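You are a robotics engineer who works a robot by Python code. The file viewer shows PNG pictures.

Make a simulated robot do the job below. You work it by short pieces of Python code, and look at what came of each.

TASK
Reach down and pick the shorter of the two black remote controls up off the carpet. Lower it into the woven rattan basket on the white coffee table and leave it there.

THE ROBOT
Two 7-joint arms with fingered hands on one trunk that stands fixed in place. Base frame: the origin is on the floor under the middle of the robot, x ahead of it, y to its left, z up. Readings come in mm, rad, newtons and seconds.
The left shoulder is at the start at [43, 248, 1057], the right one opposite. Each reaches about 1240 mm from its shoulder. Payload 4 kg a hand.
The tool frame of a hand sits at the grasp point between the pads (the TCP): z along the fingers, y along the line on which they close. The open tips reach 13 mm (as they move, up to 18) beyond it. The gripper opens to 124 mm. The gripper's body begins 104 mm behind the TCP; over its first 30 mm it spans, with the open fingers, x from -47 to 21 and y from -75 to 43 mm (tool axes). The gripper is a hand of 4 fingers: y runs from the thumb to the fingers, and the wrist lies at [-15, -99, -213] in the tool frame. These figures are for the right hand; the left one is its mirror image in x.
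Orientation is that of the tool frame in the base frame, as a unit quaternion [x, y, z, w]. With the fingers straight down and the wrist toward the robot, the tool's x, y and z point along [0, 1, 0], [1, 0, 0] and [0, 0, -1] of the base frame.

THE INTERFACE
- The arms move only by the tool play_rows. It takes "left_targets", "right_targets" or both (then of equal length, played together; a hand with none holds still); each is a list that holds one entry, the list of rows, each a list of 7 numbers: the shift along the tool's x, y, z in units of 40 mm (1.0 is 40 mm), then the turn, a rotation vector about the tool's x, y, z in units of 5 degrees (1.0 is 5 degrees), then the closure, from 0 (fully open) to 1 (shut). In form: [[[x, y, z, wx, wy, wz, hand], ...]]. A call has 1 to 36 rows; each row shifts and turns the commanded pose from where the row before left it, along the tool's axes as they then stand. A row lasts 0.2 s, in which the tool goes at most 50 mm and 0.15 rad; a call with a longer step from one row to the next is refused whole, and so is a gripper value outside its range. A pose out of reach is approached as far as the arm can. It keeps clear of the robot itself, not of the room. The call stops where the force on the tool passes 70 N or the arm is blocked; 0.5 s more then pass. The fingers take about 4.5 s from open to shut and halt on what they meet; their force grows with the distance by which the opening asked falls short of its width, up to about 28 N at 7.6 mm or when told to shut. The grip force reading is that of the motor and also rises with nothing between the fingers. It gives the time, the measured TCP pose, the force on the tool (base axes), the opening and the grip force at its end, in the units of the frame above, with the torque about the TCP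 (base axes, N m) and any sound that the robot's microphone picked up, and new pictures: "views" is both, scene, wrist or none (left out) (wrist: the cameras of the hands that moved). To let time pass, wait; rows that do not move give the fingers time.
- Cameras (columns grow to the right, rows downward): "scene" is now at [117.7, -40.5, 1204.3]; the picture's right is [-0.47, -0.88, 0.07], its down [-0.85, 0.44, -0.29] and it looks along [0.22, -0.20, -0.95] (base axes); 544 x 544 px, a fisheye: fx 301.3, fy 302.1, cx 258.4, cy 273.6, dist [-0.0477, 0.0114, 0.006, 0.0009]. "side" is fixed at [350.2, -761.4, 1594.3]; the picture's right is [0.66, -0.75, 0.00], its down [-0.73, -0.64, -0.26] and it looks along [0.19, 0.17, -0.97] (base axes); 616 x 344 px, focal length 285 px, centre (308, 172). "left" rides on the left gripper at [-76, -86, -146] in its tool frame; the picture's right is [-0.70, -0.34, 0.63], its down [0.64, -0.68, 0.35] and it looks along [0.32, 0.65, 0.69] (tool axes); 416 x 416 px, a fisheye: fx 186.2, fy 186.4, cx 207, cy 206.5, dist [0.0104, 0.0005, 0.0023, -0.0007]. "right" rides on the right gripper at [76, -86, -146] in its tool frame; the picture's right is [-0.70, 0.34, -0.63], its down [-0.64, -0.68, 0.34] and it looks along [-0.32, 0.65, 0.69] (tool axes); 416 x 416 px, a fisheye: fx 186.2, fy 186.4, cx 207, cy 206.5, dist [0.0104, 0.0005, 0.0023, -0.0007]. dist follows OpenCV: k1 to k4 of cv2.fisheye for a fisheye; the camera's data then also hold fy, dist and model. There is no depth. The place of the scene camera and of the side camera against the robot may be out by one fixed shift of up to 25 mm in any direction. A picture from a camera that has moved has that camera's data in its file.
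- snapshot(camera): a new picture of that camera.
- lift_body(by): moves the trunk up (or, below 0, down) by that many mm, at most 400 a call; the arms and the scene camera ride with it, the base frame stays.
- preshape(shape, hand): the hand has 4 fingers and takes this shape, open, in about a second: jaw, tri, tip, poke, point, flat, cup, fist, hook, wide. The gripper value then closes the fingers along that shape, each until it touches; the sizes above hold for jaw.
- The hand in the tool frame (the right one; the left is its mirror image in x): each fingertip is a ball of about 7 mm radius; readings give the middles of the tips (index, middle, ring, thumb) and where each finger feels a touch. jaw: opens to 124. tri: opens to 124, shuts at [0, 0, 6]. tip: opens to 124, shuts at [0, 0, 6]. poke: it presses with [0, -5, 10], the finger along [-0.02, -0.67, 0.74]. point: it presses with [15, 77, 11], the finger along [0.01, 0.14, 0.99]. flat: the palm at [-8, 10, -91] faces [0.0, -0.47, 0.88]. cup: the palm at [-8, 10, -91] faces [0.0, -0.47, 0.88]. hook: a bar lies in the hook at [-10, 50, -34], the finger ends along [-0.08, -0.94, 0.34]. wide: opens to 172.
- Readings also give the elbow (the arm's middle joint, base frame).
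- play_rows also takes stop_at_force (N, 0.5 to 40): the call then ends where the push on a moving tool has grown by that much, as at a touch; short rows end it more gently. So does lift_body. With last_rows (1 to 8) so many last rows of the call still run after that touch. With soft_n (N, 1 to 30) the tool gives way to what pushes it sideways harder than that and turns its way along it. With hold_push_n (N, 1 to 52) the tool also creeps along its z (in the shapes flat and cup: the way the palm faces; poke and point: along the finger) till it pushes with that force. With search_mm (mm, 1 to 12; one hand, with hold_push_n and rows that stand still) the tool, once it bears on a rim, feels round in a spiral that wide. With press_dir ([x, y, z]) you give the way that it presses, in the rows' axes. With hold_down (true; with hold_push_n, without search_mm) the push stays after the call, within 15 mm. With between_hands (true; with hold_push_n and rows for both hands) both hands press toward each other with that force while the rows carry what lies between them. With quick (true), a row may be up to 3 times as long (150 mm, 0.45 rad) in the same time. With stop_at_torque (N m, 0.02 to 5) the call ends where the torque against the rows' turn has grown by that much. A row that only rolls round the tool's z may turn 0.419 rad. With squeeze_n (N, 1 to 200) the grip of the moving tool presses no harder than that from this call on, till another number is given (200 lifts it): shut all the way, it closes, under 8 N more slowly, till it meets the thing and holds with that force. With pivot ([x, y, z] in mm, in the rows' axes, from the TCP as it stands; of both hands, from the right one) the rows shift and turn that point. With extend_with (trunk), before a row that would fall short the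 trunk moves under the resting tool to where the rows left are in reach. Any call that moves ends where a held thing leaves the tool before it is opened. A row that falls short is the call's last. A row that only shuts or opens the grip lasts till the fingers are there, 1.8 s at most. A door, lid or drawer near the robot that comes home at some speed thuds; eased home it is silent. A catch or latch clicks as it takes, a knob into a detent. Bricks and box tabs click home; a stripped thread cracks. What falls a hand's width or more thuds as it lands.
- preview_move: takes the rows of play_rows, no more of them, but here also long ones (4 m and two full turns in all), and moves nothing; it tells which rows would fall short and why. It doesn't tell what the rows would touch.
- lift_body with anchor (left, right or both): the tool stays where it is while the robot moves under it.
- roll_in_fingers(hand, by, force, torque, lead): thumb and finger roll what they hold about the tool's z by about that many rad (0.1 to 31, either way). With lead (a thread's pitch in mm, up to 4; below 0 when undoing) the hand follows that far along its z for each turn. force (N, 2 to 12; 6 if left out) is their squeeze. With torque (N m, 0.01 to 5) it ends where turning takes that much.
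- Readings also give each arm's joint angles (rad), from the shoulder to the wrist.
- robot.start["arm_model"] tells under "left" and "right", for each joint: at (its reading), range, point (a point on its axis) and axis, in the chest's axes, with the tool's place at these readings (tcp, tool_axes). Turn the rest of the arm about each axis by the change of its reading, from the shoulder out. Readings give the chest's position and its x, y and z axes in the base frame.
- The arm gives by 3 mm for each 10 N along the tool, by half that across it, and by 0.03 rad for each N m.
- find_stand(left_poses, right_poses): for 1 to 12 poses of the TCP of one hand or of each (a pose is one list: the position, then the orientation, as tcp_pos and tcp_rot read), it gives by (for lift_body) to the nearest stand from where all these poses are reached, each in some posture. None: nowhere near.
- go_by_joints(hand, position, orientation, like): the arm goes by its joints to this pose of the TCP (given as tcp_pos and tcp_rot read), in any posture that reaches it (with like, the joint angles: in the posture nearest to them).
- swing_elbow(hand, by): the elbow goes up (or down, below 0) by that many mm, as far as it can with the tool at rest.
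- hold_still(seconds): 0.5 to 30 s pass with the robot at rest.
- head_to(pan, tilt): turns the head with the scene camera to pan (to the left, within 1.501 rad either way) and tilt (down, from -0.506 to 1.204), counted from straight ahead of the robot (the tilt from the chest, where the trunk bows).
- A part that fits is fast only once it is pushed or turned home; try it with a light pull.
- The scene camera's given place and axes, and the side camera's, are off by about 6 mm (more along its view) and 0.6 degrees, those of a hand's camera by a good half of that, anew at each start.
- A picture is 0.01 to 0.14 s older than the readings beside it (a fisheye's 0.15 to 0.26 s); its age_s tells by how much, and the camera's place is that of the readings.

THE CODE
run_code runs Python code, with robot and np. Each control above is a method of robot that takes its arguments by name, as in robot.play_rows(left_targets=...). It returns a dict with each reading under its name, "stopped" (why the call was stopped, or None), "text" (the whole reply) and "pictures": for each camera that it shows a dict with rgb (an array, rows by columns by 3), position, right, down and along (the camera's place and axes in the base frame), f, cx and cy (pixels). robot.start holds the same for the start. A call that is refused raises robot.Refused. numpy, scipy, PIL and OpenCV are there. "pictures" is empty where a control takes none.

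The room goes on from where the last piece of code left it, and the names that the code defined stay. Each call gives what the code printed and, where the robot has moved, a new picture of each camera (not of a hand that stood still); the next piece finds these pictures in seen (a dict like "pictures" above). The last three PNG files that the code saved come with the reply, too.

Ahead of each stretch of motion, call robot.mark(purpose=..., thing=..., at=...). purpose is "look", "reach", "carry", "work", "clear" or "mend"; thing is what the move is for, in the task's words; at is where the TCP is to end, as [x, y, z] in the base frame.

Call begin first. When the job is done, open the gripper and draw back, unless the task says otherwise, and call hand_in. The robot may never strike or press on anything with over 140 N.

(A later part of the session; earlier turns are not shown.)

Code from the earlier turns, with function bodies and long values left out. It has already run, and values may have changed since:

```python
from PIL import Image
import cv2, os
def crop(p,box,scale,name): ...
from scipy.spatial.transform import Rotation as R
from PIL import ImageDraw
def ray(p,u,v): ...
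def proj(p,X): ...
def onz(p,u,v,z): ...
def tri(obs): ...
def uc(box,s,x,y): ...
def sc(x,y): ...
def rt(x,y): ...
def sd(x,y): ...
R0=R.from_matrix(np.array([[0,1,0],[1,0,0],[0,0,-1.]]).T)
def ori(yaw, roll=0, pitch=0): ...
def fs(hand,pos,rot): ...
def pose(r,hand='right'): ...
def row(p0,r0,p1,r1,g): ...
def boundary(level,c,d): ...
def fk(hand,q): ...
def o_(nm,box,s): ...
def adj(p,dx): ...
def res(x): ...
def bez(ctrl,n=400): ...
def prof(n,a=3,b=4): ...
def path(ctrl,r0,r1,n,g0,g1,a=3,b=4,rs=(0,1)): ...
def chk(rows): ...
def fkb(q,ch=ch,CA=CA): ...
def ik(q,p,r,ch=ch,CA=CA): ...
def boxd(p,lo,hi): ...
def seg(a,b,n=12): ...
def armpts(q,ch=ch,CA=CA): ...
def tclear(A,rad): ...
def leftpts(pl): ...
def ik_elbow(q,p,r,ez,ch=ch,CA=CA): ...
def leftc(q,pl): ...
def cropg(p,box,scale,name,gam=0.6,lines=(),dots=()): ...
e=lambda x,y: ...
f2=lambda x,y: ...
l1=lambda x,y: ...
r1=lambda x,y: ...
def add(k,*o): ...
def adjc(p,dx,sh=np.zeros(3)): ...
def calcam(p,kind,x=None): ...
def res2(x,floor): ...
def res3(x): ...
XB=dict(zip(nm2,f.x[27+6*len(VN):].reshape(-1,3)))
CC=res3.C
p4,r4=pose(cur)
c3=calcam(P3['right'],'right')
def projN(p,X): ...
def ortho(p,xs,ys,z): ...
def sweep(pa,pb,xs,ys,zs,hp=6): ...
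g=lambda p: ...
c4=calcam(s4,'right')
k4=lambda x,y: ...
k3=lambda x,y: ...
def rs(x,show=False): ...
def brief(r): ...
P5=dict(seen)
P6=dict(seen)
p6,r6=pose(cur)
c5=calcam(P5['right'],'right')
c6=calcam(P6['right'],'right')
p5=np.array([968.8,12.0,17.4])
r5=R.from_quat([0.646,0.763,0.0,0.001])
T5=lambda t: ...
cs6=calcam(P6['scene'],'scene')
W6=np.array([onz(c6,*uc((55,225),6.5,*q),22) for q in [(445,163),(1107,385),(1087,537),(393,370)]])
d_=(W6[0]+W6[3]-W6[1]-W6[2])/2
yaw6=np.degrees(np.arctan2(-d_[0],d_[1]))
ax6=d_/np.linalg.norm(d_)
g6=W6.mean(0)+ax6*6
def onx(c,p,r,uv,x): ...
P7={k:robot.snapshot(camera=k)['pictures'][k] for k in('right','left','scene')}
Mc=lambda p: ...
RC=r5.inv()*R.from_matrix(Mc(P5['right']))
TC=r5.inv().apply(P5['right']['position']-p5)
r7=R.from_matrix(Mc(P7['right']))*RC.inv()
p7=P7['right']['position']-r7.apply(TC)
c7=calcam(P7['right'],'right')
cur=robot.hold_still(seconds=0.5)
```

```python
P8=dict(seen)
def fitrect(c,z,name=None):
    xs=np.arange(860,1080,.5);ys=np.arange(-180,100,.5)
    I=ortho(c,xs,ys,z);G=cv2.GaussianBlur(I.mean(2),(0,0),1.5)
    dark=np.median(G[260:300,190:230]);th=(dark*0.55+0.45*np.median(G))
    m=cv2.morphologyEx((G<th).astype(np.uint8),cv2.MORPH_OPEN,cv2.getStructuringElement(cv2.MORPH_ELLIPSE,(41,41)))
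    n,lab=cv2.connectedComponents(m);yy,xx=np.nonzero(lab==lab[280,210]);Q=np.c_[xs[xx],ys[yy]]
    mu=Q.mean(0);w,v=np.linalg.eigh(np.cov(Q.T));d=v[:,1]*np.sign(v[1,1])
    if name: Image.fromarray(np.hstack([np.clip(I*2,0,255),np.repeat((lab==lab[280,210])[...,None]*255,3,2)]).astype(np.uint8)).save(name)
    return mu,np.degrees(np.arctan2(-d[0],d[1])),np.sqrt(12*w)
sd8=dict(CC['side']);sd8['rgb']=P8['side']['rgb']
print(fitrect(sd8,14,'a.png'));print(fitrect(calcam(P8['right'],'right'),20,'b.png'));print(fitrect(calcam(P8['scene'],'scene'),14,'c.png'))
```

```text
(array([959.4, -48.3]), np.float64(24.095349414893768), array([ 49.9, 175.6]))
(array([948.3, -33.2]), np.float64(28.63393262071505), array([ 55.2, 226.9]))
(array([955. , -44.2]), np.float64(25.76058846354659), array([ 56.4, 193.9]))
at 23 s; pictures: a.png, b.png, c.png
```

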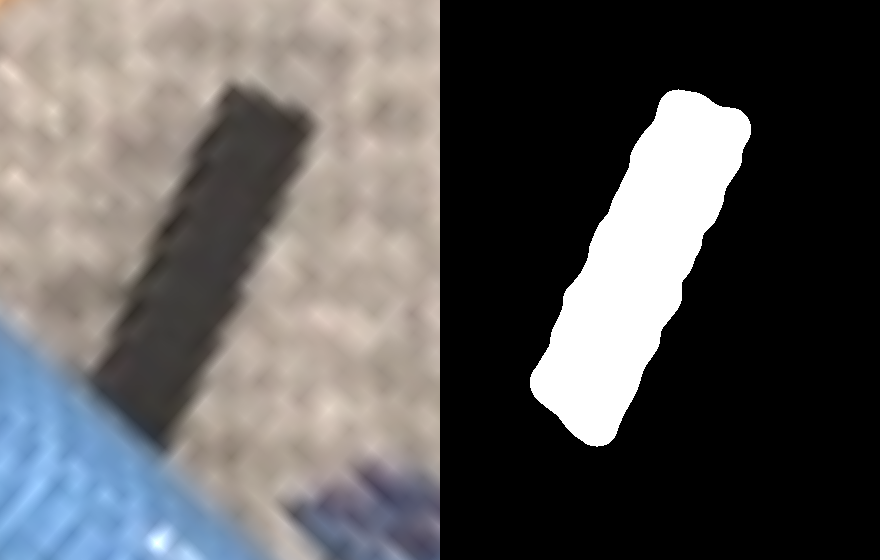

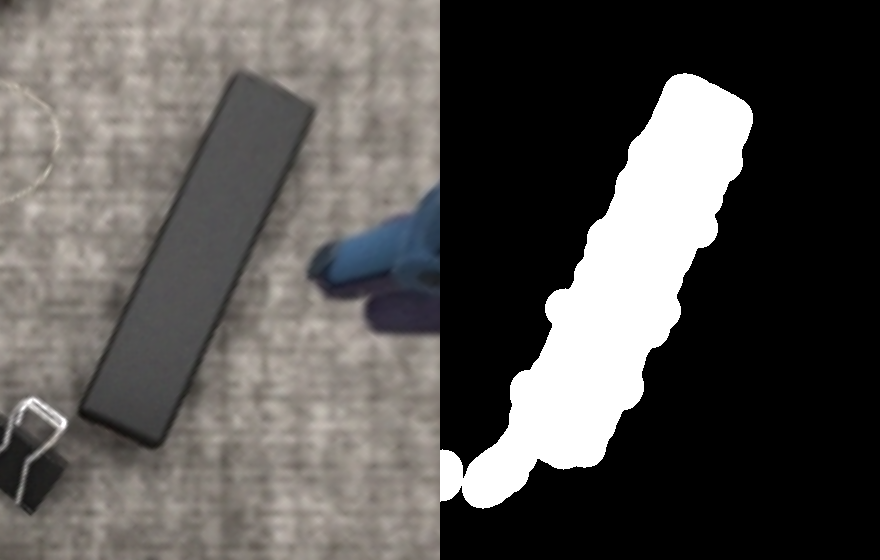

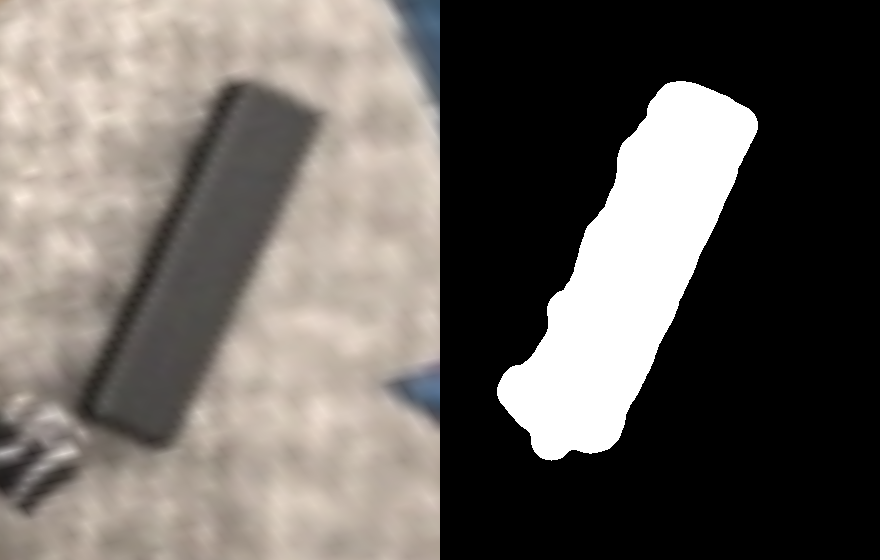

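```python
robot.mark(purpose="mend",thing="the shorter black remote control",at=[956,-44,16])
cur=robot.lift_body(by=-38);brief(cur)
p0,r0=pose(cur)
pre2=np.array([956,-44.5,50.])
rows=path([p0,[957,-40,90],pre2],r0,ori(24.5,1.5),14,0.45,0.45)
pv=robot.preview_move(right_targets=[rows+[[0,0,36/40,0,0,0,.45]]])['text'];print(pv)
if pv.startswith('every') and cur['stopped'] is None:
    cur=robot.play_rows(right_targets=[rows]);brief(cur)
```

```text
t: 23.9
right_tcp_pos: [966.2, 6.0, 105.6]
right_tcp_rot: [0.646, 0.763, 0.004, 0.004]
right_contact_force: [0.3, -0.3, -0.2]
right_ft_torque: [0.0, -0.02, -0.03]
right_grip_width: 0.0
right_finger_force: 3.3
right_shape: jaw
right_fingertips: [[7.8, 6.4, 4.6], [-9.0, 6.7, 5.3], [-25.1, 2.8, 0.0], [-0.6, -2.7, 6.5]]
right_joint angles: [1.211, 0.082, -0.782, 0.979, 0.187, -0.871, 0.538]
right_elbow: [456.4, -264.8, 408.2]
trunk travel left (down, up): [0.0, 477.0]
chest position: [83.8, 0.5, 813.5] 
stopped: None
every row is in reach
right fingertips at the last pose, as now bent (base frame): [[957.0, -35.0, 8.0], [964.0, -50.0, 8.0], [968.0, -66.0, 13.0], [953.0, -47.0, 7.0]]
t: 27.1
right_tcp_pos: [956.9, -44.2, 49.6]
right_tcp_rot: [0.543, 0.839, -0.009, -0.004]
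right_contact_force: [0.0, 0.0, 0.6]
right_ft_torque: [-0.01, 0.02, -0.01]
right_grip_width: 68.7
right_finger_force: 0.0
right_shape: jaw
right_fingertips: [[8.1, 41.4, 5.5], [-9.0, 40.6, 4.7], [-25.4, 41.9, 0.0], [0.2, -41.8, 5.9]]
right_joint angles: [1.223, 0.148, -0.829, 0.873, 0.522, -0.714, 0.112]
right_elbow: [461.7, -295.5, 408.9]
right joints allow a turn about the tool's z of: [1.571, -0.873]
trunk travel left (down, up): [0.0, 477.0]
chest position: [84.1, 0.3, 813.5] 
stopped: None
at 27 s; pictures: scene, right, left, side
```

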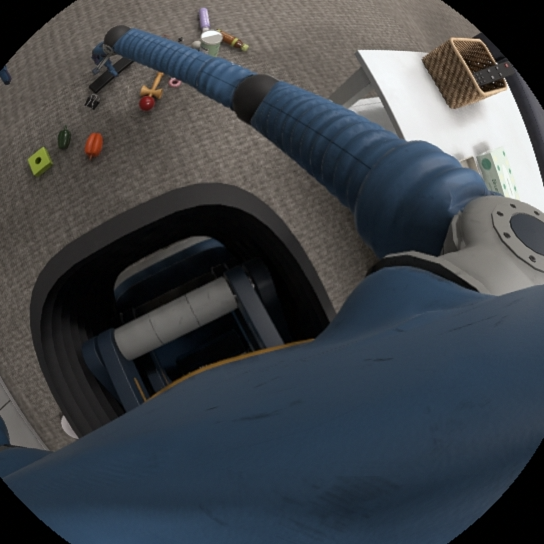

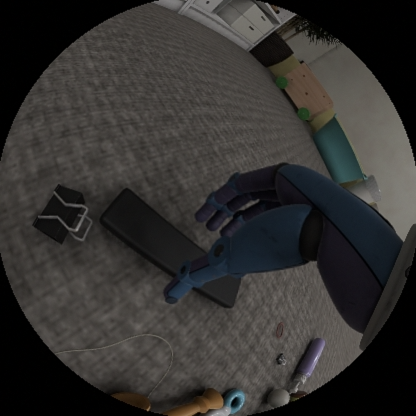

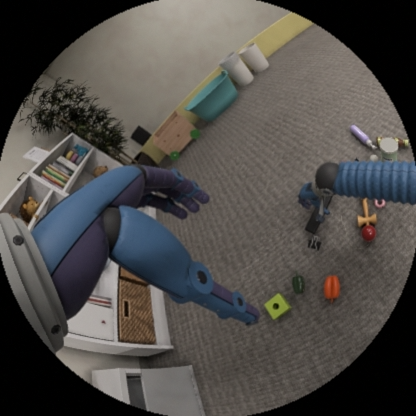

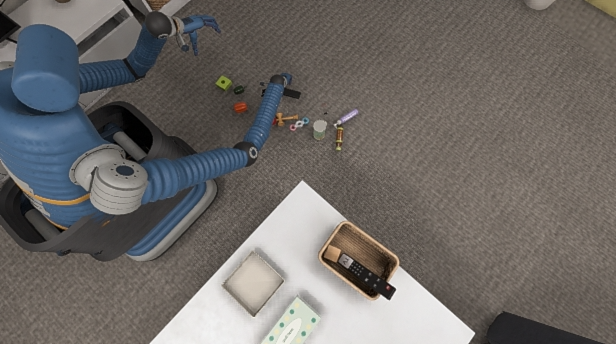

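```python
P9=dict(seen);p9,r9=pose(cur);c9=calcam(P9['right'],'right')
def orthoT(c,p,r,zt,name=None,xr=(-120,120),yr=(-60,60),s=4):
    xs=np.arange(xr[1],xr[0],-1/s);ys=np.arange(yr[1],yr[0],-1/s)
    X=np.stack([*np.meshgrid(xs,ys),np.full((len(ys),len(xs)),zt)],-1);X=p+X@r.as_matrix().T
    u,v=projN(c,X);I=cv2.remap(np.asarray(c['rgb']).astype(np.float32),u,v,cv2.INTER_CUBIC)
    im=Image.fromarray((255*(np.clip(I,0,255)/255)**0.55).astype(np.uint8));d=ImageDraw.Draw(im)
    for x in range(xr[0],xr[1]+1,20):
        for y in range(yr[0],yr[1]+1,20):
            a_,b_=(xr[1]-x)*s,(yr[1]-y)*s;d.ellipse([a_-1,b_-1,a_+1,b_+1],fill='red' if x==y==0 else 'lime')
    if name: im.save(name)
    return im
orthoT(c9,np.r_[p9[:2],0],ori(24.5),-20,'a.png')
```

```text
at 27 s; pictures: a.png
```

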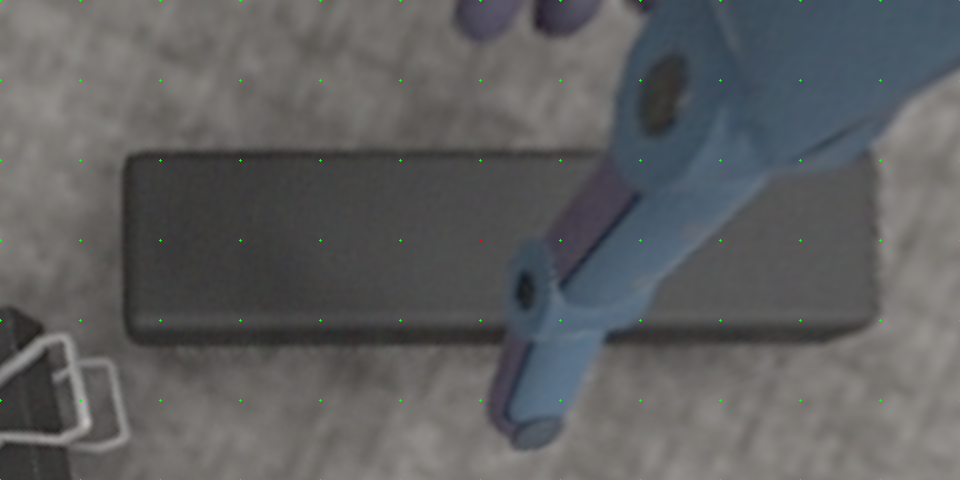

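```python
robot.mark(purpose="mend",thing="the shorter black remote control",at=[956,-44,14])
zs_=[4.5]*6+[2.5,1.5,1.2]+[0.8]*8
rows=[]
for i,dz in enumerate(zs_):
    d=r9.inv().apply([0,0,-dz])+[0,-1.5/len(zs_),0]
    rows.append([*(d/40).tolist(),0,0,0,min(0.45+0.01*(i+1),0.54)])
print(p9[2]-sum(zs_))
cur=robot.play_rows(right_targets=[rows],stop_at_force=2.5);brief(cur)
```

```text
11.0
t: 31.1
right_tcp_pos: [955.6, -45.2, 14.0]
right_tcp_rot: [0.543, 0.839, -0.009, -0.004]
right_contact_force: [0.0, 0.1, 2.1]
right_ft_torque: [0.04, -0.05, -0.03]
right_grip_width: 58.0
right_finger_force: 0.0
right_shape: jaw
right_fingertips: [[9.1, 35.7, 4.9], [-8.2, 35.5, 4.4], [-25.3, 37.4, 0.3], [0.0, -36.8, 5.5]]
right_touch: [[11.9, 36.4, 12.7], -, -, -]
right_joint angles: [1.227, 0.108, -0.827, 0.754, 0.541, -0.63, 0.063]
right_elbow: [463.9, -275.4, 409.9]
right joints allow a turn about the tool's z of: [1.396, -0.698]
trunk travel left (down, up): [-1.0, 476.0]
chest position: [84.0, 0.4, 813.4]
stopped in row 17 (right hand): the force on the tool changed by as much as was asked; the commanded pose now lies on the row's line, as far along as the tool got 
stopped: stopped in row 17 (right hand): the force on the tool changed by as much as was asked; the commanded pose now lies on the row's line, as far along as the tool got
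at 31 s; pictures: scene, right, side
```

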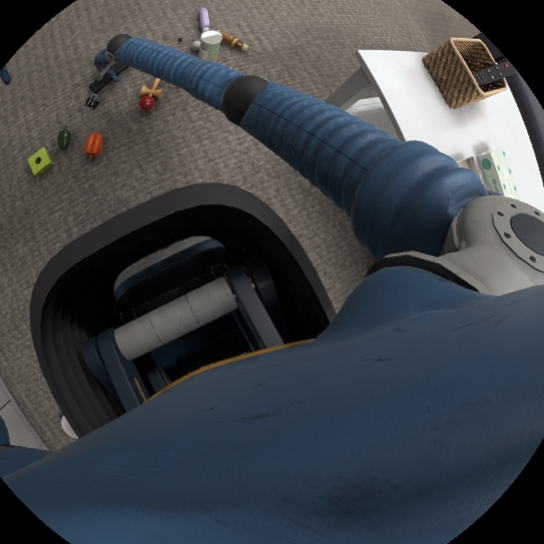

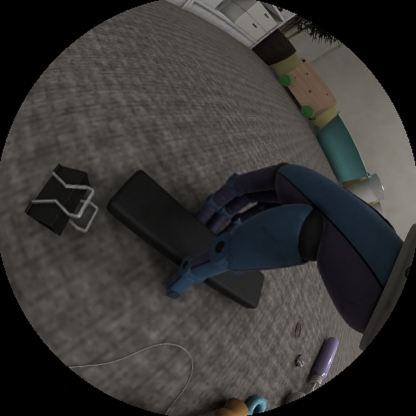

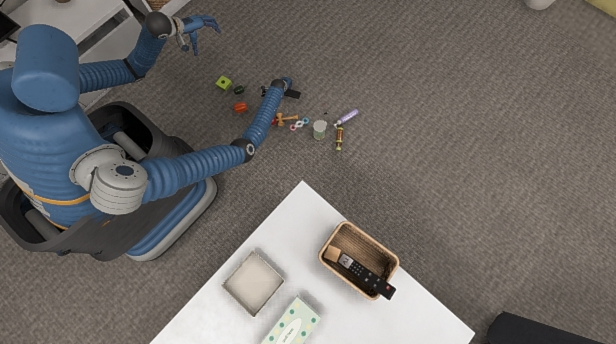

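```python
robot.mark(purpose="mend",thing="the shorter black remote control",at=[956,-45,31])
cur=robot.play_rows(right_targets=[[[0,0,-1.5/40,0,0,0,0.54],[0,0,0,0,0,0,1.0],[0,0,0,0,0,0,1.0]]],squeeze_n=12,views='wrist');brief(cur)
G0=cur['pictures']['right']
cur=robot.play_rows(right_targets=[[[0,0,-d/40,0,0,0,1.0] for d in (1,1.5,2,2,2,2,2,1.5,1)]],views='wrist');brief(cur)
G1=cur['pictures']['right']
def pair(A,B,name,box=(95,160,280,320),s=3.2):
    ims=[Image.fromarray((255*(np.asarray(p['rgb'])/255.)**0.55).astype(np.uint8)).crop(box).resize((int((box[2]-box[0])*s),int((box[3]-box[1])*s)),Image.BICUBIC) for p in(A,B)]
    a_,b_=[np.asarray(i) for i in ims];ga,gb=a_.mean(2),b_.mean(2)
    Image.fromarray(np.hstack([a_,b_,np.dstack([ga,gb,gb]).astype(np.uint8)])).save(name)
pair(G0,G1,'a.png')
```

```text
t: 32.8
right_tcp_pos: [954.6, -44.3, 14.0]
right_tcp_rot: [0.543, 0.839, -0.009, -0.004]
right_contact_force: [0.7, -0.6, 0.7]
right_mean force: [0.04, -0.46, -0.01]
right_ft_torque: [-0.01, -0.03, -0.03]
right_grip_width: 50.0
right_finger_force: 11.7
right_shape: jaw
right_fingertips: [[8.5, 31.6, 5.0], [-9.1, 32.2, 4.9], [-25.7, 31.7, 0.7], [0.3, -31.4, 7.5]]
right_touch: [[8.1, 27.3, 5.3], [-8.9, 27.6, 5.4], [-26.1, 26.6, 0.1], [2.4, -19.3, -4.6]]
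right_joint angles: [1.227, 0.11, -0.827, 0.759, 0.539, -0.634, 0.065]
right_elbow: [463.0, -276.3, 412.5]
right joints allow a turn about the tool's z of: [1.396, -0.698]
trunk travel left (down, up): [-1.0, 476.0]
chest position: [84.1, 0.4, 813.5] 
stopped: None
t: 35.0
right_tcp_pos: [954.1, -44.0, 30.6]
right_tcp_rot: [0.543, 0.84, -0.009, -0.005]
right_contact_force: [0.5, -1.2, -0.7]
right_ft_torque: [0.0, -0.01, -0.01]
right_grip_width: 49.5
right_finger_force: 12.4
right_shape: jaw
right_fingertips: [[7.5, 30.9, 4.8], [-9.0, 31.7, 5.1], [-25.5, 33.1, 1.0], [-1.2, -30.6, 7.1]]
right_touch: [[8.7, 26.6, 4.6], [-8.6, 27.5, 5.2], [-26.2, 27.8, 0.4], [0.6, -19.0, -5.0]]
right_joint angles: [1.222, 0.126, -0.822, 0.815, 0.524, -0.672, 0.087]
right_elbow: [457.2, -287.0, 409.8]
right joints allow a turn about the tool's z of: [1.396, -0.698]
trunk travel left (down, up): [-1.0, 476.0]
chest position: [84.2, 0.4, 813.4] 
stopped: None
at 35 s; pictures: scene, right, side, a.png
```

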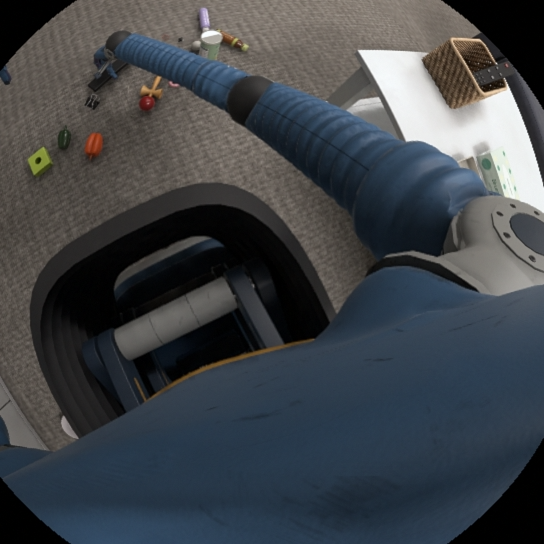

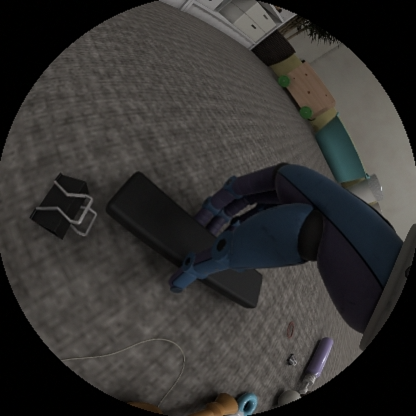

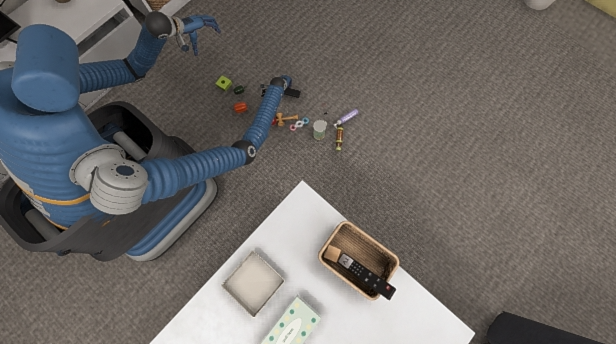

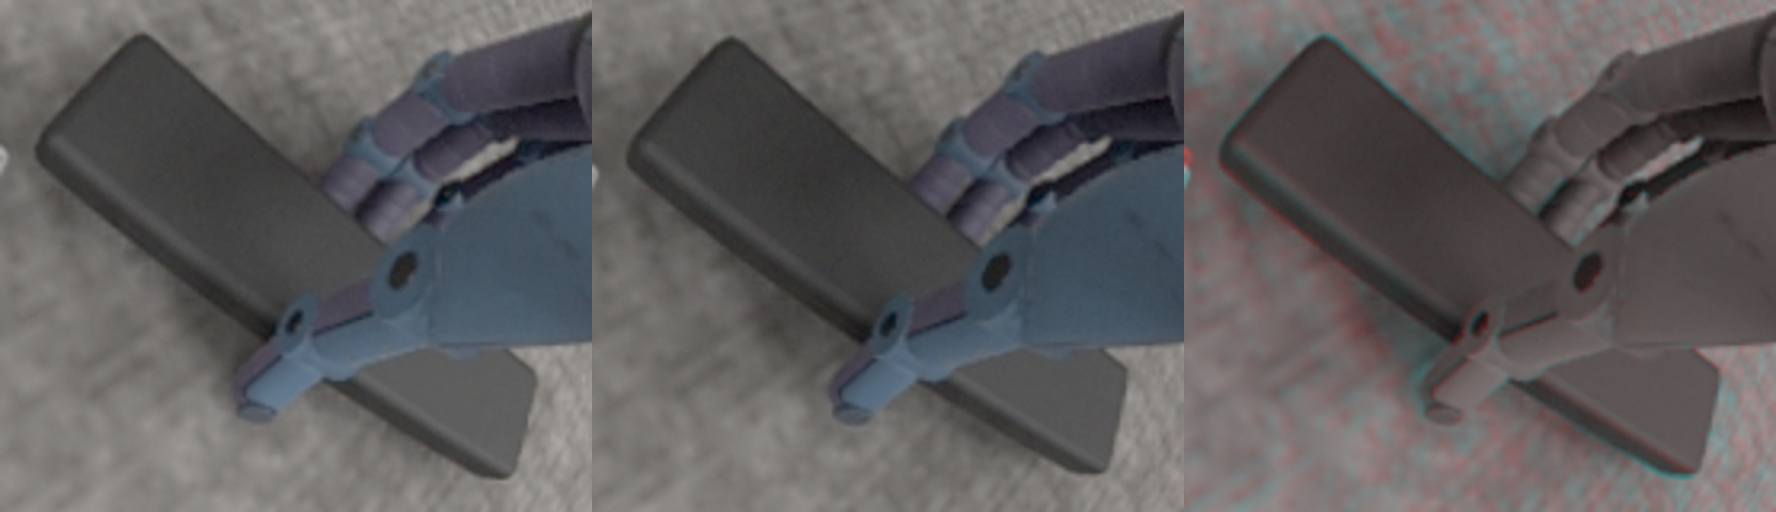

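```python
cur=robot.hold_still(seconds=2.5);brief(cur)
G2=robot.snapshot(camera='right')['pictures']['right']
pair(G1,G2,'a.png')
def edges(p):
    G=cv2.GaussianBlur(np.log(np.asarray(p['rgb']).astype(np.float32).mean(2)+5),(0,0),0.8);out=[]
    for a_,b_ in [((150,45),(300,178)),((128,42),(50,125)),((55,180),(240,322)),((360,402),(470,468)),((533,395),(519,455))]:
        a_=np.array(uc((95,160),3.2,*a_));b_=np.array(uc((95,160),3.2,*b_));t=(b_-a_)/np.linalg.norm(b_-a_);n=np.array([-t[1],t[0]])
        o=np.arange(-7,7,.1);Q=seg(a_,b_,40)[:,None]+o[None,:,None]*n
        pr=cv2.remap(G,Q[...,0].astype(np.float32),Q[...,1].astype(np.float32),cv2.INTER_CUBIC).mean(0)
        g_=np.abs(np.convolve(np.gradient(pr),np.ones(9),'same'));out.append(round(float(o[g_.argmax()]),1))
    return out
for p in (G0,G1,G2): print(edges(p))
```

```text
t: 37.5
right_tcp_pos: [954.0, -43.9, 30.5]
right_tcp_rot: [0.543, 0.84, -0.009, -0.005]
right_contact_force: [0.1, -0.5, -0.6]
right_mean force: [0.13, 0.03, -1.12]
right_ft_torque: [0.0, -0.01, -0.03]
right_grip_width: 48.1
right_finger_force: 11.5
right_shape: jaw
right_fingertips: [[7.5, 30.9, 4.8], [-9.0, 31.7, 5.1], [-26.2, 32.0, -0.4], [0.2, -31.9, 7.8]]
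right_touch: [[7.5, 26.6, 4.8], [-8.8, 26.9, 4.7], [-26.2, 27.1, 0.2], [1.6, -18.5, -5.3]]
right_joint angles: [1.222, 0.126, -0.822, 0.815, 0.524, -0.672, 0.087]
right_elbow: [457.2, -287.0, 409.8]
trunk travel left (down, up): [-1.0, 476.0]
chest position: [84.2, 0.4, 813.4] 
stopped: None
[-2.0, 0.6, 0.5, 1.1, -0.4]
[-0.9, 0.1, 1.5, 0.1, -0.3]
[-1.3, 0.7, 0.9, 1.2, -0.6]
at 37 s; pictures: scene, side, a.png
```

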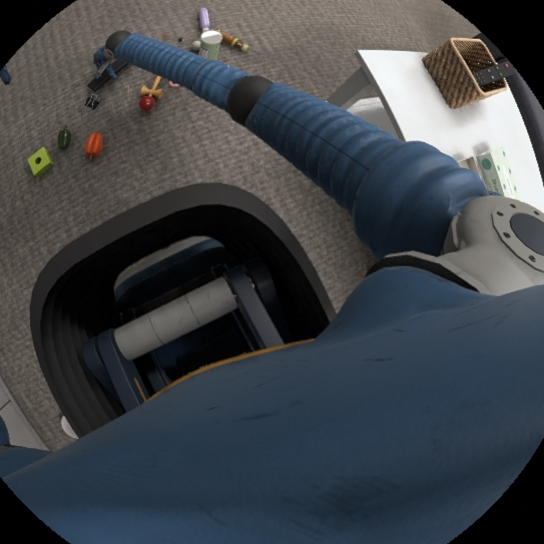

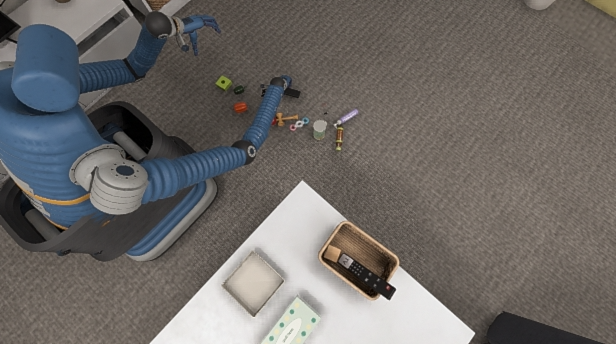

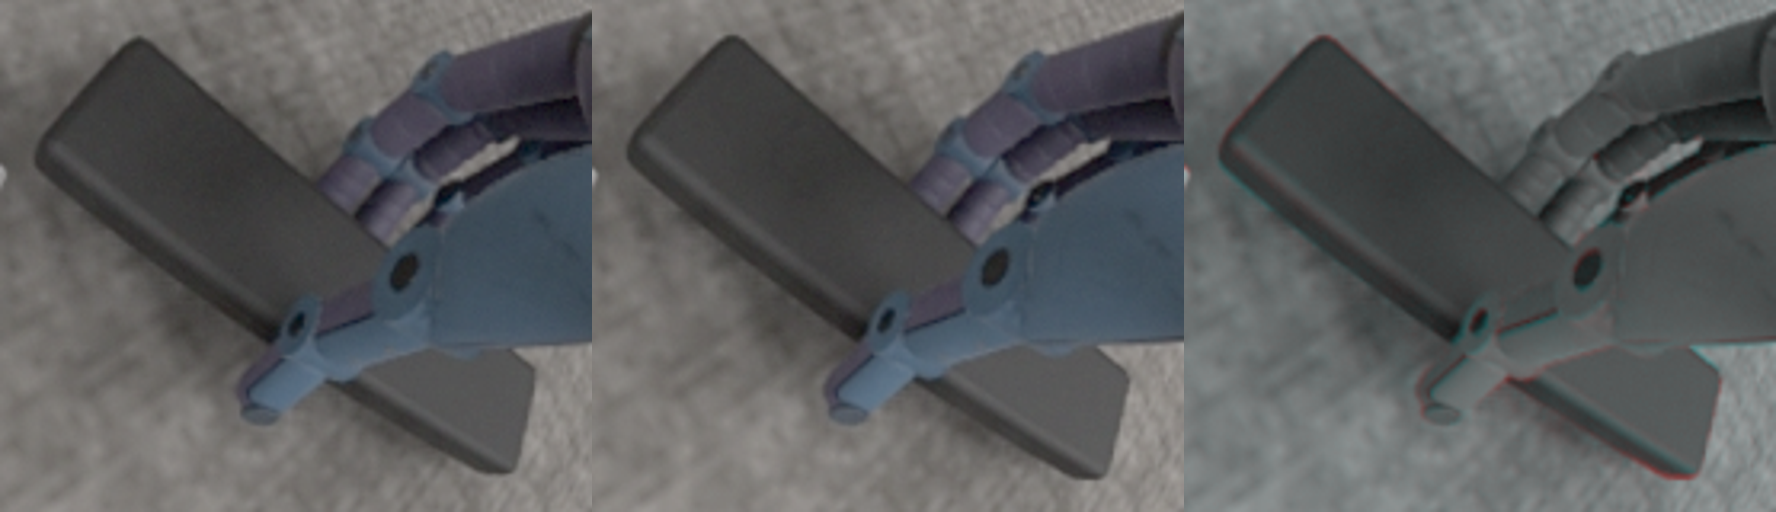

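```python
p0,r0=pose(cur);pl0,rl0=pose(cur,'left');print(pl0)
chn=np.array(cur['chest position']);CAn=np.array(cur['chest axes']).T
qc=np.array(cur['right_joint angles'])
print('pitch sign',ori(5,-15,20).apply([1,0,0]),ori(5,-15,-20).apply([1,0,0]))
print('tissue box',tri([(CC['scene'],*uc((300,60),4,568,607)),(CC['side'],*uc((230,170),4,270,507))]),tri([(CC['scene'],*uc((300,60),4,630,570)),(CC['side'],*uc((230,170),4,360,592))]))
def tclear(A,rad):
    return min((boxd(A,[-400,-1430,0],[532,-565,452])-rad).min(),(boxd(A,[-60,-960,0],[230,-790,560])-rad).min(),(boxd(A,[330,-1050,0],[522,-797,584])-rad).min(),(boxd(A,[380,-1080,0],[435,-1000,618])-rad).min())
def simrows(q,p,r,rows,every=4,ch=chn,CA=CAn,show=True):
    tc=[]
    for i,w in enumerate(rows):
        p=p+r.apply(np.array(w[:3])*40);r=r*R.from_rotvec(np.array(w[3:6])*5,degrees=True)
        q=ik(q,p,r,ch,CA);A,rad,t,pts=armpts(q,ch,CA);tc.append(tclear(A[:24],rad[:24]))
        if show and (i%every==0 or i==len(rows)-1): print('  ',i,p.round(),np.round(q,2).tolist(),pts[3].round(),round(tc[-1]))
    return q,p,r,min(tc)
above=np.array([452,-900,680.]);oa=ori(6,-15,-20)
carry=path([p0,[930,-60,500],[900,-450,880],[520,-850,820],above],r0,oa,48,1,1,a=6,b=6,rs=(0.1,0.95))
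down=path([above,[452,-900,520]],oa,oa,4,1,1)
print(chk(carry))
for ez in (410,480,530):
    q=ik_elbow(qc,p0,r0,ez,chn,CAn);print(ez);print(simrows(q,p0,r0,carry+down,6)[3])
```

```text
[706.5 120.  559.1]
pitch sign [-0.2  0.9  0.3] [ 0.   0.9 -0.3]
tissue box (array([ 185.8, -848.4,  509.8]), [1.5, 1.5]) (array([ 185.3, -953.4,  513.1]), [2.1, 2.1])
(48, np.float64(34.37231307043437), np.float64(0.01599794824002745))
410
   0 [954. -44.  35.] [1.22, 0.13, -0.82, 0.82, 0.53, -0.67, 0.08] [ 461. -286.  409.] 211
   6 [946. -60. 167.] [1.21, 0.27, -0.79, 1.2, 0.52, -0.95, 0.19] [ 452. -356.  415.] 141
   12 [ 926. -128.  360.] [1.26, 0.43, -0.71, 1.59, 0.53, -1.26, 0.3] [ 454. -440.  454.] 57
   18 [ 888. -239.  529.] [1.33, 0.62, -0.59, 1.84, 0.64, -1.48, 0.32] [ 446. -529.  513.] 3
   24 [ 825. -383.  660.] [1.34, 0.86, -0.4, 1.99, 0.82, -1.58, 0.28] [ 392. -628.  580.] 60
   30 [ 734. -548.  744.] [1.13, 1.18, -0.06, 2.05, 1.05, -1.5, 0.19] [ 258. -724.  653.] 50
   36 [ 619. -716.  772.] [0.61, 1.11, 0.71, 2.02, 1.11, -1.58, -0.14] [ 159. -720.  592.] 9
   42 [ 493. -863.  728.] [0.48, 0.9, 1.12, 1.94, 1.07, -1.65, -0.54] [ 114. -672.  501.] -19
   48 [ 452. -900.  650.] [0.43, 0.77, 1.21, 1.9, 1.06, -1.61, -0.71] [  89. -632.  452.] -68
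   51 [ 452. -900.  520.] [0.39, 0.59, 1.17, 1.88, 1.01, -1.47, -0.86] [  67. -563.  389.] -66
-68.0
480
   0 [954. -44.  35.] [1.44, 0.23, -1.45, 0.82, 0.81, -0.51, 0.45] [ 521. -329.  482.] 170
   6 [946. -60. 167.] [1.52, 0.41, -1.42, 1.2, 0.76, -0.73, 0.57] [ 527. -420.  530.] 97
   12 [ 926. -128.  360.] [1.66, 0.64, -1.35, 1.59, 0.76, -1.0, 0.68] [ 513. -525.  614.] 99
   18 [ 888. -239.  529.] [1.79, 0.88, -1.28, 1.84, 0.87, -1.16, 0.66] [ 460. -621.  697.] 141
   24 [ 825. -383.  660.] [1.9, 1.16, -1.18, 1.99, 1.03, -1.22, 0.55] [ 352. -706.  763.] 132
   30 [ 734. -548.  744.] [1.95, 1.49, -1.1, 2.05, 1.21, -1.17, 0.35] [ 193. -759.  804.] 178
   36 [ 619. -716.  772.] [1.96, 1.84, -1.13, 2.02, 1.4, -0.98, 0.06] [  13. -753.  832.] 206
   42 [ 493. -863.  728.] [2.02, 2.12, -1.33, 1.94, 1.6, -0.75, -0.32] [-124. -705.  831.] 223
   48 [ 452. -900.  650.] [2.07, 2.19, -1.51, 1.9, 1.67, -0.62, -0.49] [-153. -690.  814.] 193
   51 [ 452. -900.  520.] [2.08, 2.16, -1.78, 1.88, 1.6, -0.39, -0.51] [-143. -696.  799.] 66
65.52942785185411
530
   0 [954. -44.  35.] [1.59, 0.22, -1.84, 0.82, 0.95, -0.39, 0.68] [ 557. -324.  533.] 187
   6 [946. -60. 167.] [1.73, 0.41, -1.8, 1.2, 0.87, -0.58, 0.81] [ 569. -417.  609.] 151
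   12 [ 926. -128.  360.] [1.94, 0.64, -1.76, 1.59, 0.85, -0.82, 0.89] [ 546. -526.  716.] 199
   18 [ 888. -239.  529.] [2.13, 0.89, -1.72, 1.84, 0.95, -0.98, 0.82] [ 470. -625.  802.] 209
   24 [ 825. -383.  660.] [2.3, 1.18, -1.67, 1.99, 1.09, -1.07, 0.64] [ 343. -710.  840.] 202
   30 [ 734. -548.  744.] [2.42, 1.5, -1.61, 2.05, 1.22, -1.13, 0.36] [ 187. -759.  822.] 195
   36 [ 619. -716.  772.] [2.48, 1.81, -1.54, 2.02, 1.34, -1.12, 0.02] [  35. -757.  769.] 144
   42 [ 493. -863.  728.] [2.51, 2.09, -1.56, 1.94, 1.44, -1.02, -0.33] [ -91. -714.  712.] 104
   48 [ 452. -900.  650.] [2.53, 2.19, -1.68, 1.9, 1.48, -0.91, -0.49] [-131. -688.  685.] 105
   51 [ 452. -900.  520.] [2.56, 2.24, -1.93, 1.88, 1.43, -0.7, -0.55] [-146. -673.  660.] 64
64.02123677835486
at 37 s; pictures: none, as the robot has not moved
```

```python
def ori2(yaw,pitch,roll): return R.from_euler('z',yaw,degrees=True)*R0*R.from_euler('y',pitch,degrees=True)*R.from_euler('x',roll,degrees=True)
robot.mark(purpose="carry",thing="the shorter black remote control",at=[443,-895,527])
cur=robot.swing_elbow(hand='right',by=80);brief(cur)
G3=robot.snapshot(camera='right')['pictures']['right'];print(edges(G3));pair(G0,G3,'a.png')
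p0,r0=pose(cur)
above=np.array([443,-902,680.]);oa=ori2(5,30,-18)
carry=path([p0,[935,-60,400],[820,-420,780],[480,-840,790],above],r0,oa,36,1,1,a=6,b=6,rs=(0.1,0.97))
down=path([above,[443,-895,527]],oa,ori2(5,35,-18),4,1,1)
print(chk(carry));simrows(np.array(cur['right_joint angles']),p0,r0,carry+down,4)
print(robot.preview_move(right_targets=[carry])['text'])
print(robot.preview_move(right_targets=[path([p0,[935,-60,400],[820,-420,780],[480,-840,790],above],r0,oa,32,1,1,a=6,b=6,rs=(0.1,0.97))+down])['text'])
```

```text
t: 39.1
right_tcp_pos: [954.3, -44.1, 30.3]
right_tcp_rot: [0.543, 0.84, -0.01, -0.004]
right_contact_force: [-0.7, -0.1, -2.2]
right_ft_torque: [0.01, 0.01, 0.0]
right_grip_width: 49.1
right_finger_force: 11.7
right_shape: jaw
right_fingertips: [[7.5, 30.9, 4.8], [-9.0, 31.7, 5.1], [-24.5, 32.1, 1.5], [0.2, -31.9, 7.8]]
right_touch: [[7.9, 26.8, 5.3], [-9.3, 26.6, 5.0], [-25.3, 26.9, 1.4], [2.5, -19.2, -5.5]]
right_joint angles: [1.457, 0.229, -1.496, 0.815, 0.817, -0.499, 0.478]
right_elbow: [519.9, -330.2, 488.7]
trunk travel left (down, up): [-1.0, 476.0]
chest position: [84.1, -0.1, 813.9] 
stopped: None
[-1.5, 0.8, 0.9, 1.2, -0.0]
(36, np.float64(45.59013355678617), np.float64(0.028568978225051753))
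   0 [954. -44.  37.] [1.46, 0.24, -1.49, 0.83, 0.82, -0.5, 0.48] [ 526. -331.  488.] 169
   4 [947. -57. 127.] [1.52, 0.38, -1.47, 1.11, 0.77, -0.66, 0.58] [ 529. -401.  523.] 111
   8 [ 920. -115.  290.] [1.6, 0.63, -1.4, 1.51, 0.8, -0.82, 0.69] [ 505. -520.  589.] 76
   12 [ 874. -212.  437.] [1.67, 0.9, -1.3, 1.8, 0.94, -0.88, 0.72] [ 438. -629.  659.] 116
   16 [ 810. -333.  558.] [1.72, 1.2, -1.21, 1.97, 1.18, -0.85, 0.66] [ 324. -716.  729.] 98
   20 [ 732. -469.  650.] [1.75, 1.53, -1.13, 2.02, 1.56, -0.77, 0.43] [ 175. -761.  794.] 168
   24 [ 641. -615.  710.] [1.79, 1.82, -1.16, 1.95, 2.04, -0.75, 0.02] [  32. -756.  844.] 218
   28 [ 540. -764.  733.] [1.92, 1.99, -1.3, 1.75, 2.39, -0.9, -0.35] [ -60. -732.  844.] 222
   32 [ 460. -878.  705.] [2.01, 2.05, -1.45, 1.53, 2.55, -1.06, -0.57] [ -90. -721.  824.] 192
   36 [ 443. -901.  652.] [2.06, 2.05, -1.57, 1.47, 2.61, -1.07, -0.68] [ -89. -723.  811.] 146
   39 [ 443. -895.  527.] [2.16, 2.01, -1.87, 1.41, 2.74, -1.01, -0.86] [ -72. -729.  779.] 36
every row is in reach
right fingertips at the last pose, as now bent (base frame): [[476.0, -896.0, 689.0], [478.0, -910.0, 681.0], [479.0, -926.0, 676.0], [417.0, -897.0, 667.0]]
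every row is in reach
right fingertips at the last pose, as now bent (base frame): [[477.0, -890.0, 536.0], [479.0, -904.0, 527.0], [479.0, -919.0, 521.0], [417.0, -890.0, 514.0]]
at 39 s; pictures: scene, side, a.png
```

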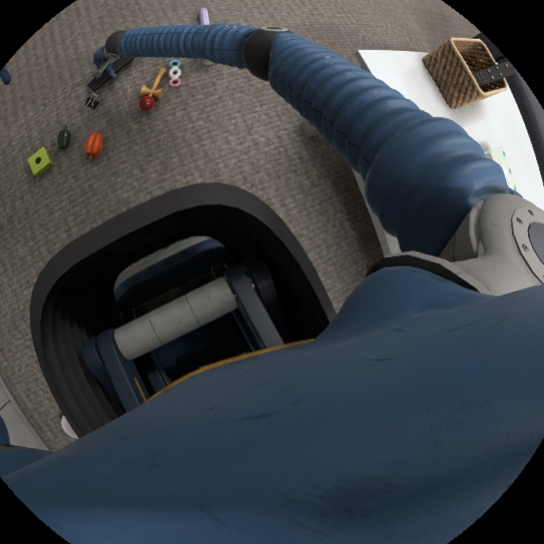

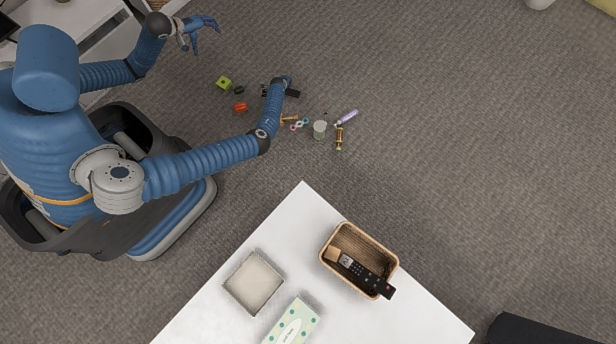

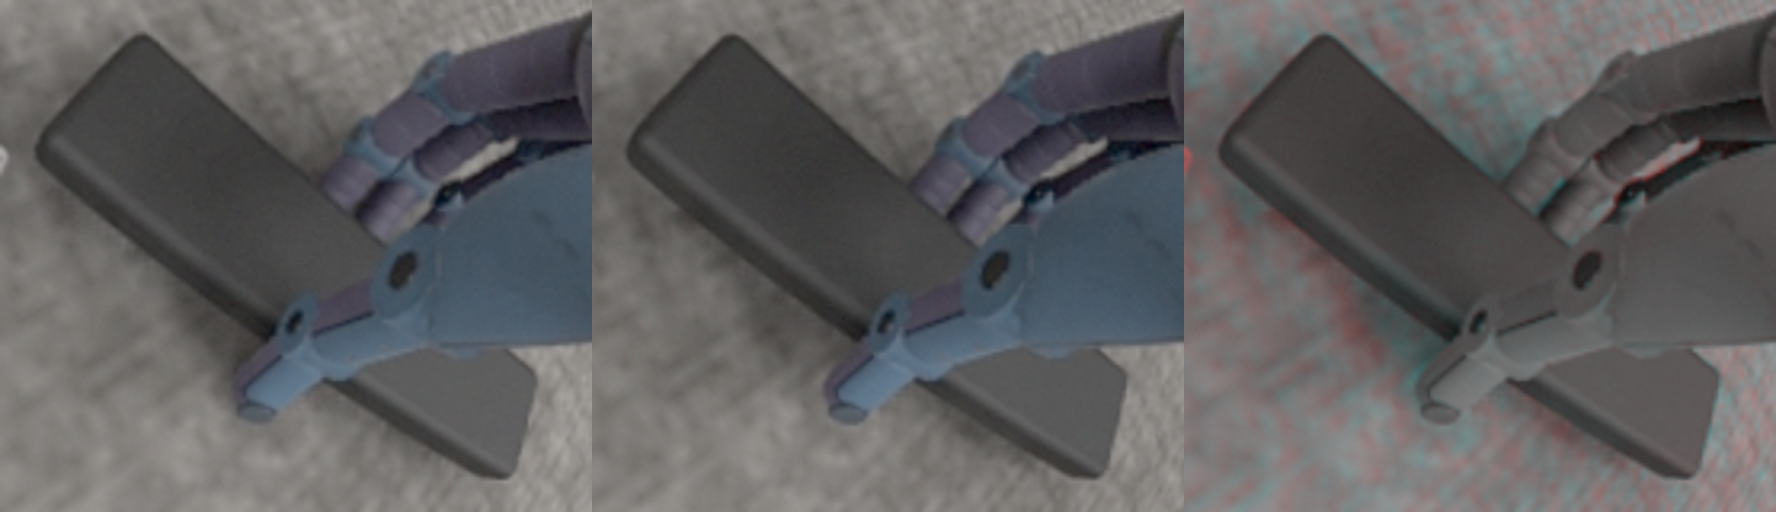

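```python
robot.mark(purpose="carry",thing="the shorter black remote control",at=[443,-895,527])
cur=robot.play_rows(right_targets=[carry]);brief(cur)
G4=robot.snapshot(camera='right')['pictures']['right'];pair(G0,G4,'a.png')
```

```text
t: 47.3
right_tcp_pos: [445.1, -901.5, 682.3]
right_tcp_rot: [0.674, 0.677, 0.282, -0.089]
right_contact_force: [0.1, -0.3, -1.1]
right_ft_torque: [0.0, 0.01, 0.01]
right_grip_width: 49.1
right_finger_force: 12.0
right_shape: jaw
right_fingertips: [[7.5, 30.9, 4.8], [-9.6, 32.5, 5.1], [-25.8, 32.3, 0.9], [0.2, -31.9, 7.8]]
right_touch: [[8.4, 26.5, 4.6], [-10.0, 26.6, 5.4], [-25.7, 27.0, 1.3], [2.3, -19.5, -5.4]]
right_joint angles: [2.054, 2.049, -1.485, 1.487, 2.539, -1.094, -0.6]
right_elbow: [-96.2, -728.0, 810.3]
right joints allow a turn about the tool's z of: [3.665, -1.396]
trunk travel left (down, up): [-1.0, 476.0]
chest position: [81.6, -4.9, 814.6] 
stopped: None
at 47 s; pictures: scene, right, side, a.png
```

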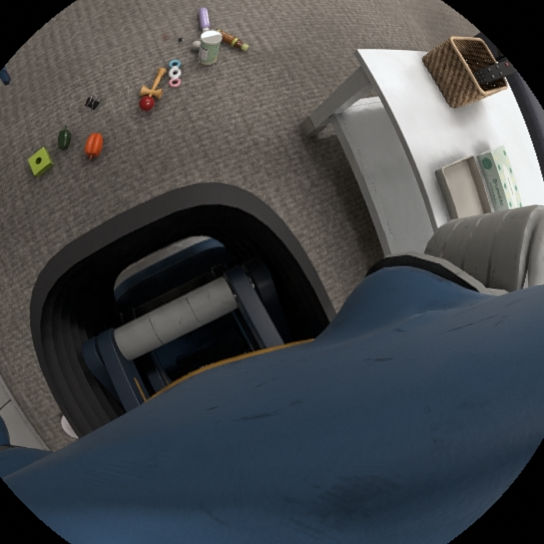

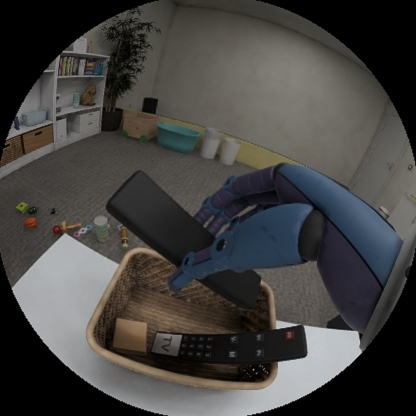

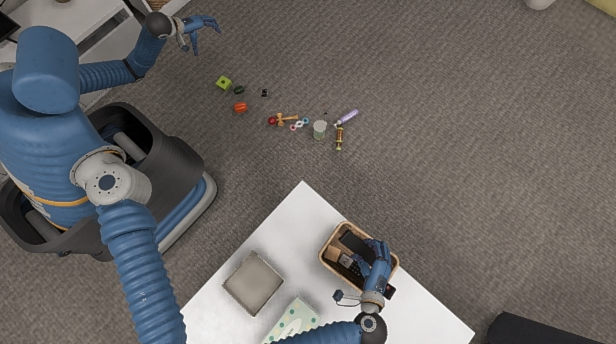

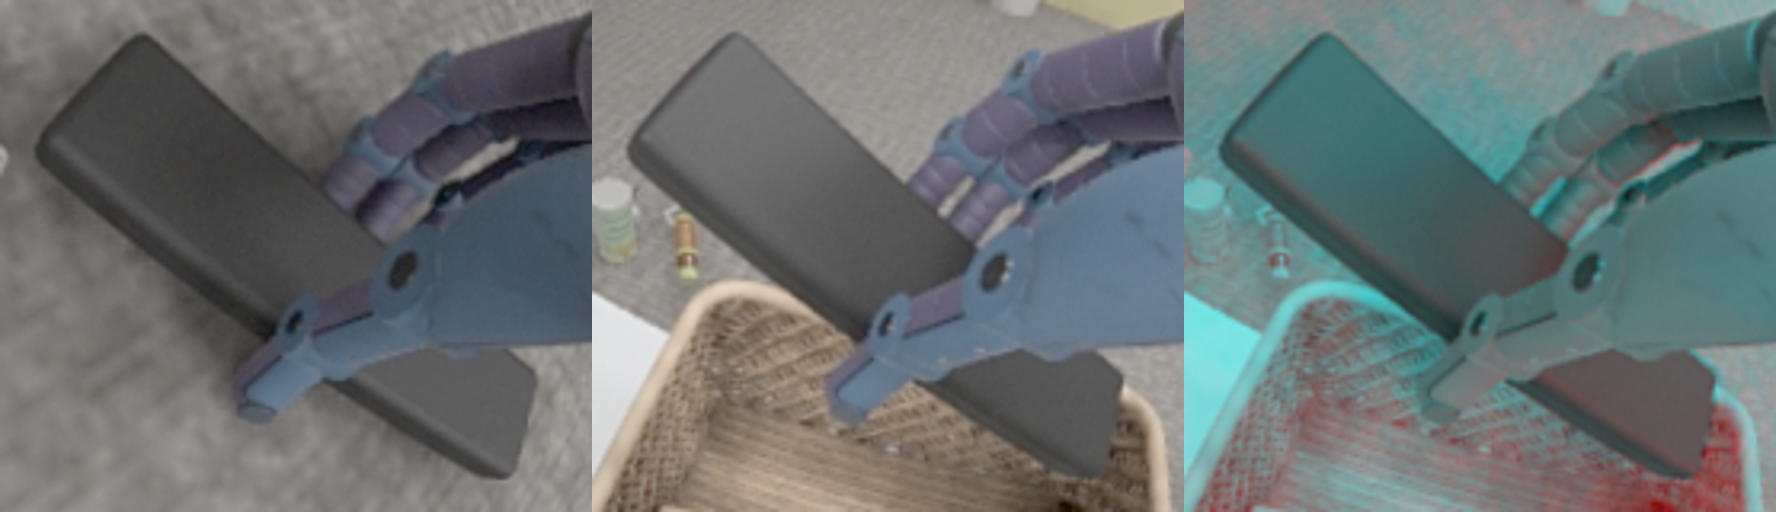

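```python
PA=dict(seen)
robot.mark(purpose="look",thing="the woven rattan basket",at=[445,-902,682])
cur=robot.head_to(pan=-1.1,tilt=0.35);brief(cur)
PA['right']=robot.snapshot(camera='right')['pictures']['right']
pA,rA=pose(cur);cA=calcam(PA['right'],'right')
cropg(cA,(75,235,320,400),5,'a.png',dots=[(XB[k],'cyan') for k in('A','B','C','D','red','topR','topL','k1','k2','k3','k4','lab1','lab2','low1','low2','cube1','cube2')])
sdA=dict(CC['side']);sdA['rgb']=PA['side']['rgb']
cropg(sdA,(305,210,415,344),8,'b.png',dots=[(pA+rA.apply(t),'yellow') for t in cur['right_fingertips']+[[76,-86,-146],[-15,-99,-213],[88,27,-7],[88,-19,-7]]])
```

```text
t: 48.8
right_tcp_pos: [445.1, -901.6, 682.5]
right_tcp_rot: [0.674, 0.677, 0.282, -0.089]
right_contact_force: [-0.2, -0.5, -0.8]
right_ft_torque: [-0.02, 0.0, -0.05]
right_grip_width: 49.0
right_finger_force: 12.2
right_shape: jaw
right_fingertips: [[7.5, 30.9, 4.8], [-9.6, 32.5, 5.1], [-25.3, 31.7, 0.4], [0.2, -31.9, 7.8]]
right_touch: [[8.3, 27.2, 5.6], [-9.8, 27.4, 5.7], [-25.3, 26.9, 1.4], [2.3, -19.0, -5.4]]
right_joint angles: [2.054, 2.049, -1.484, 1.487, 2.539, -1.094, -0.6]
right_elbow: [-96.2, -728.0, 810.3]
trunk travel left (down, up): [-1.0, 476.0]
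chest position: [81.6, -5.0, 814.6] 
stopped: None
at 49 s; pictures: scene, side, a.png, b.png
```

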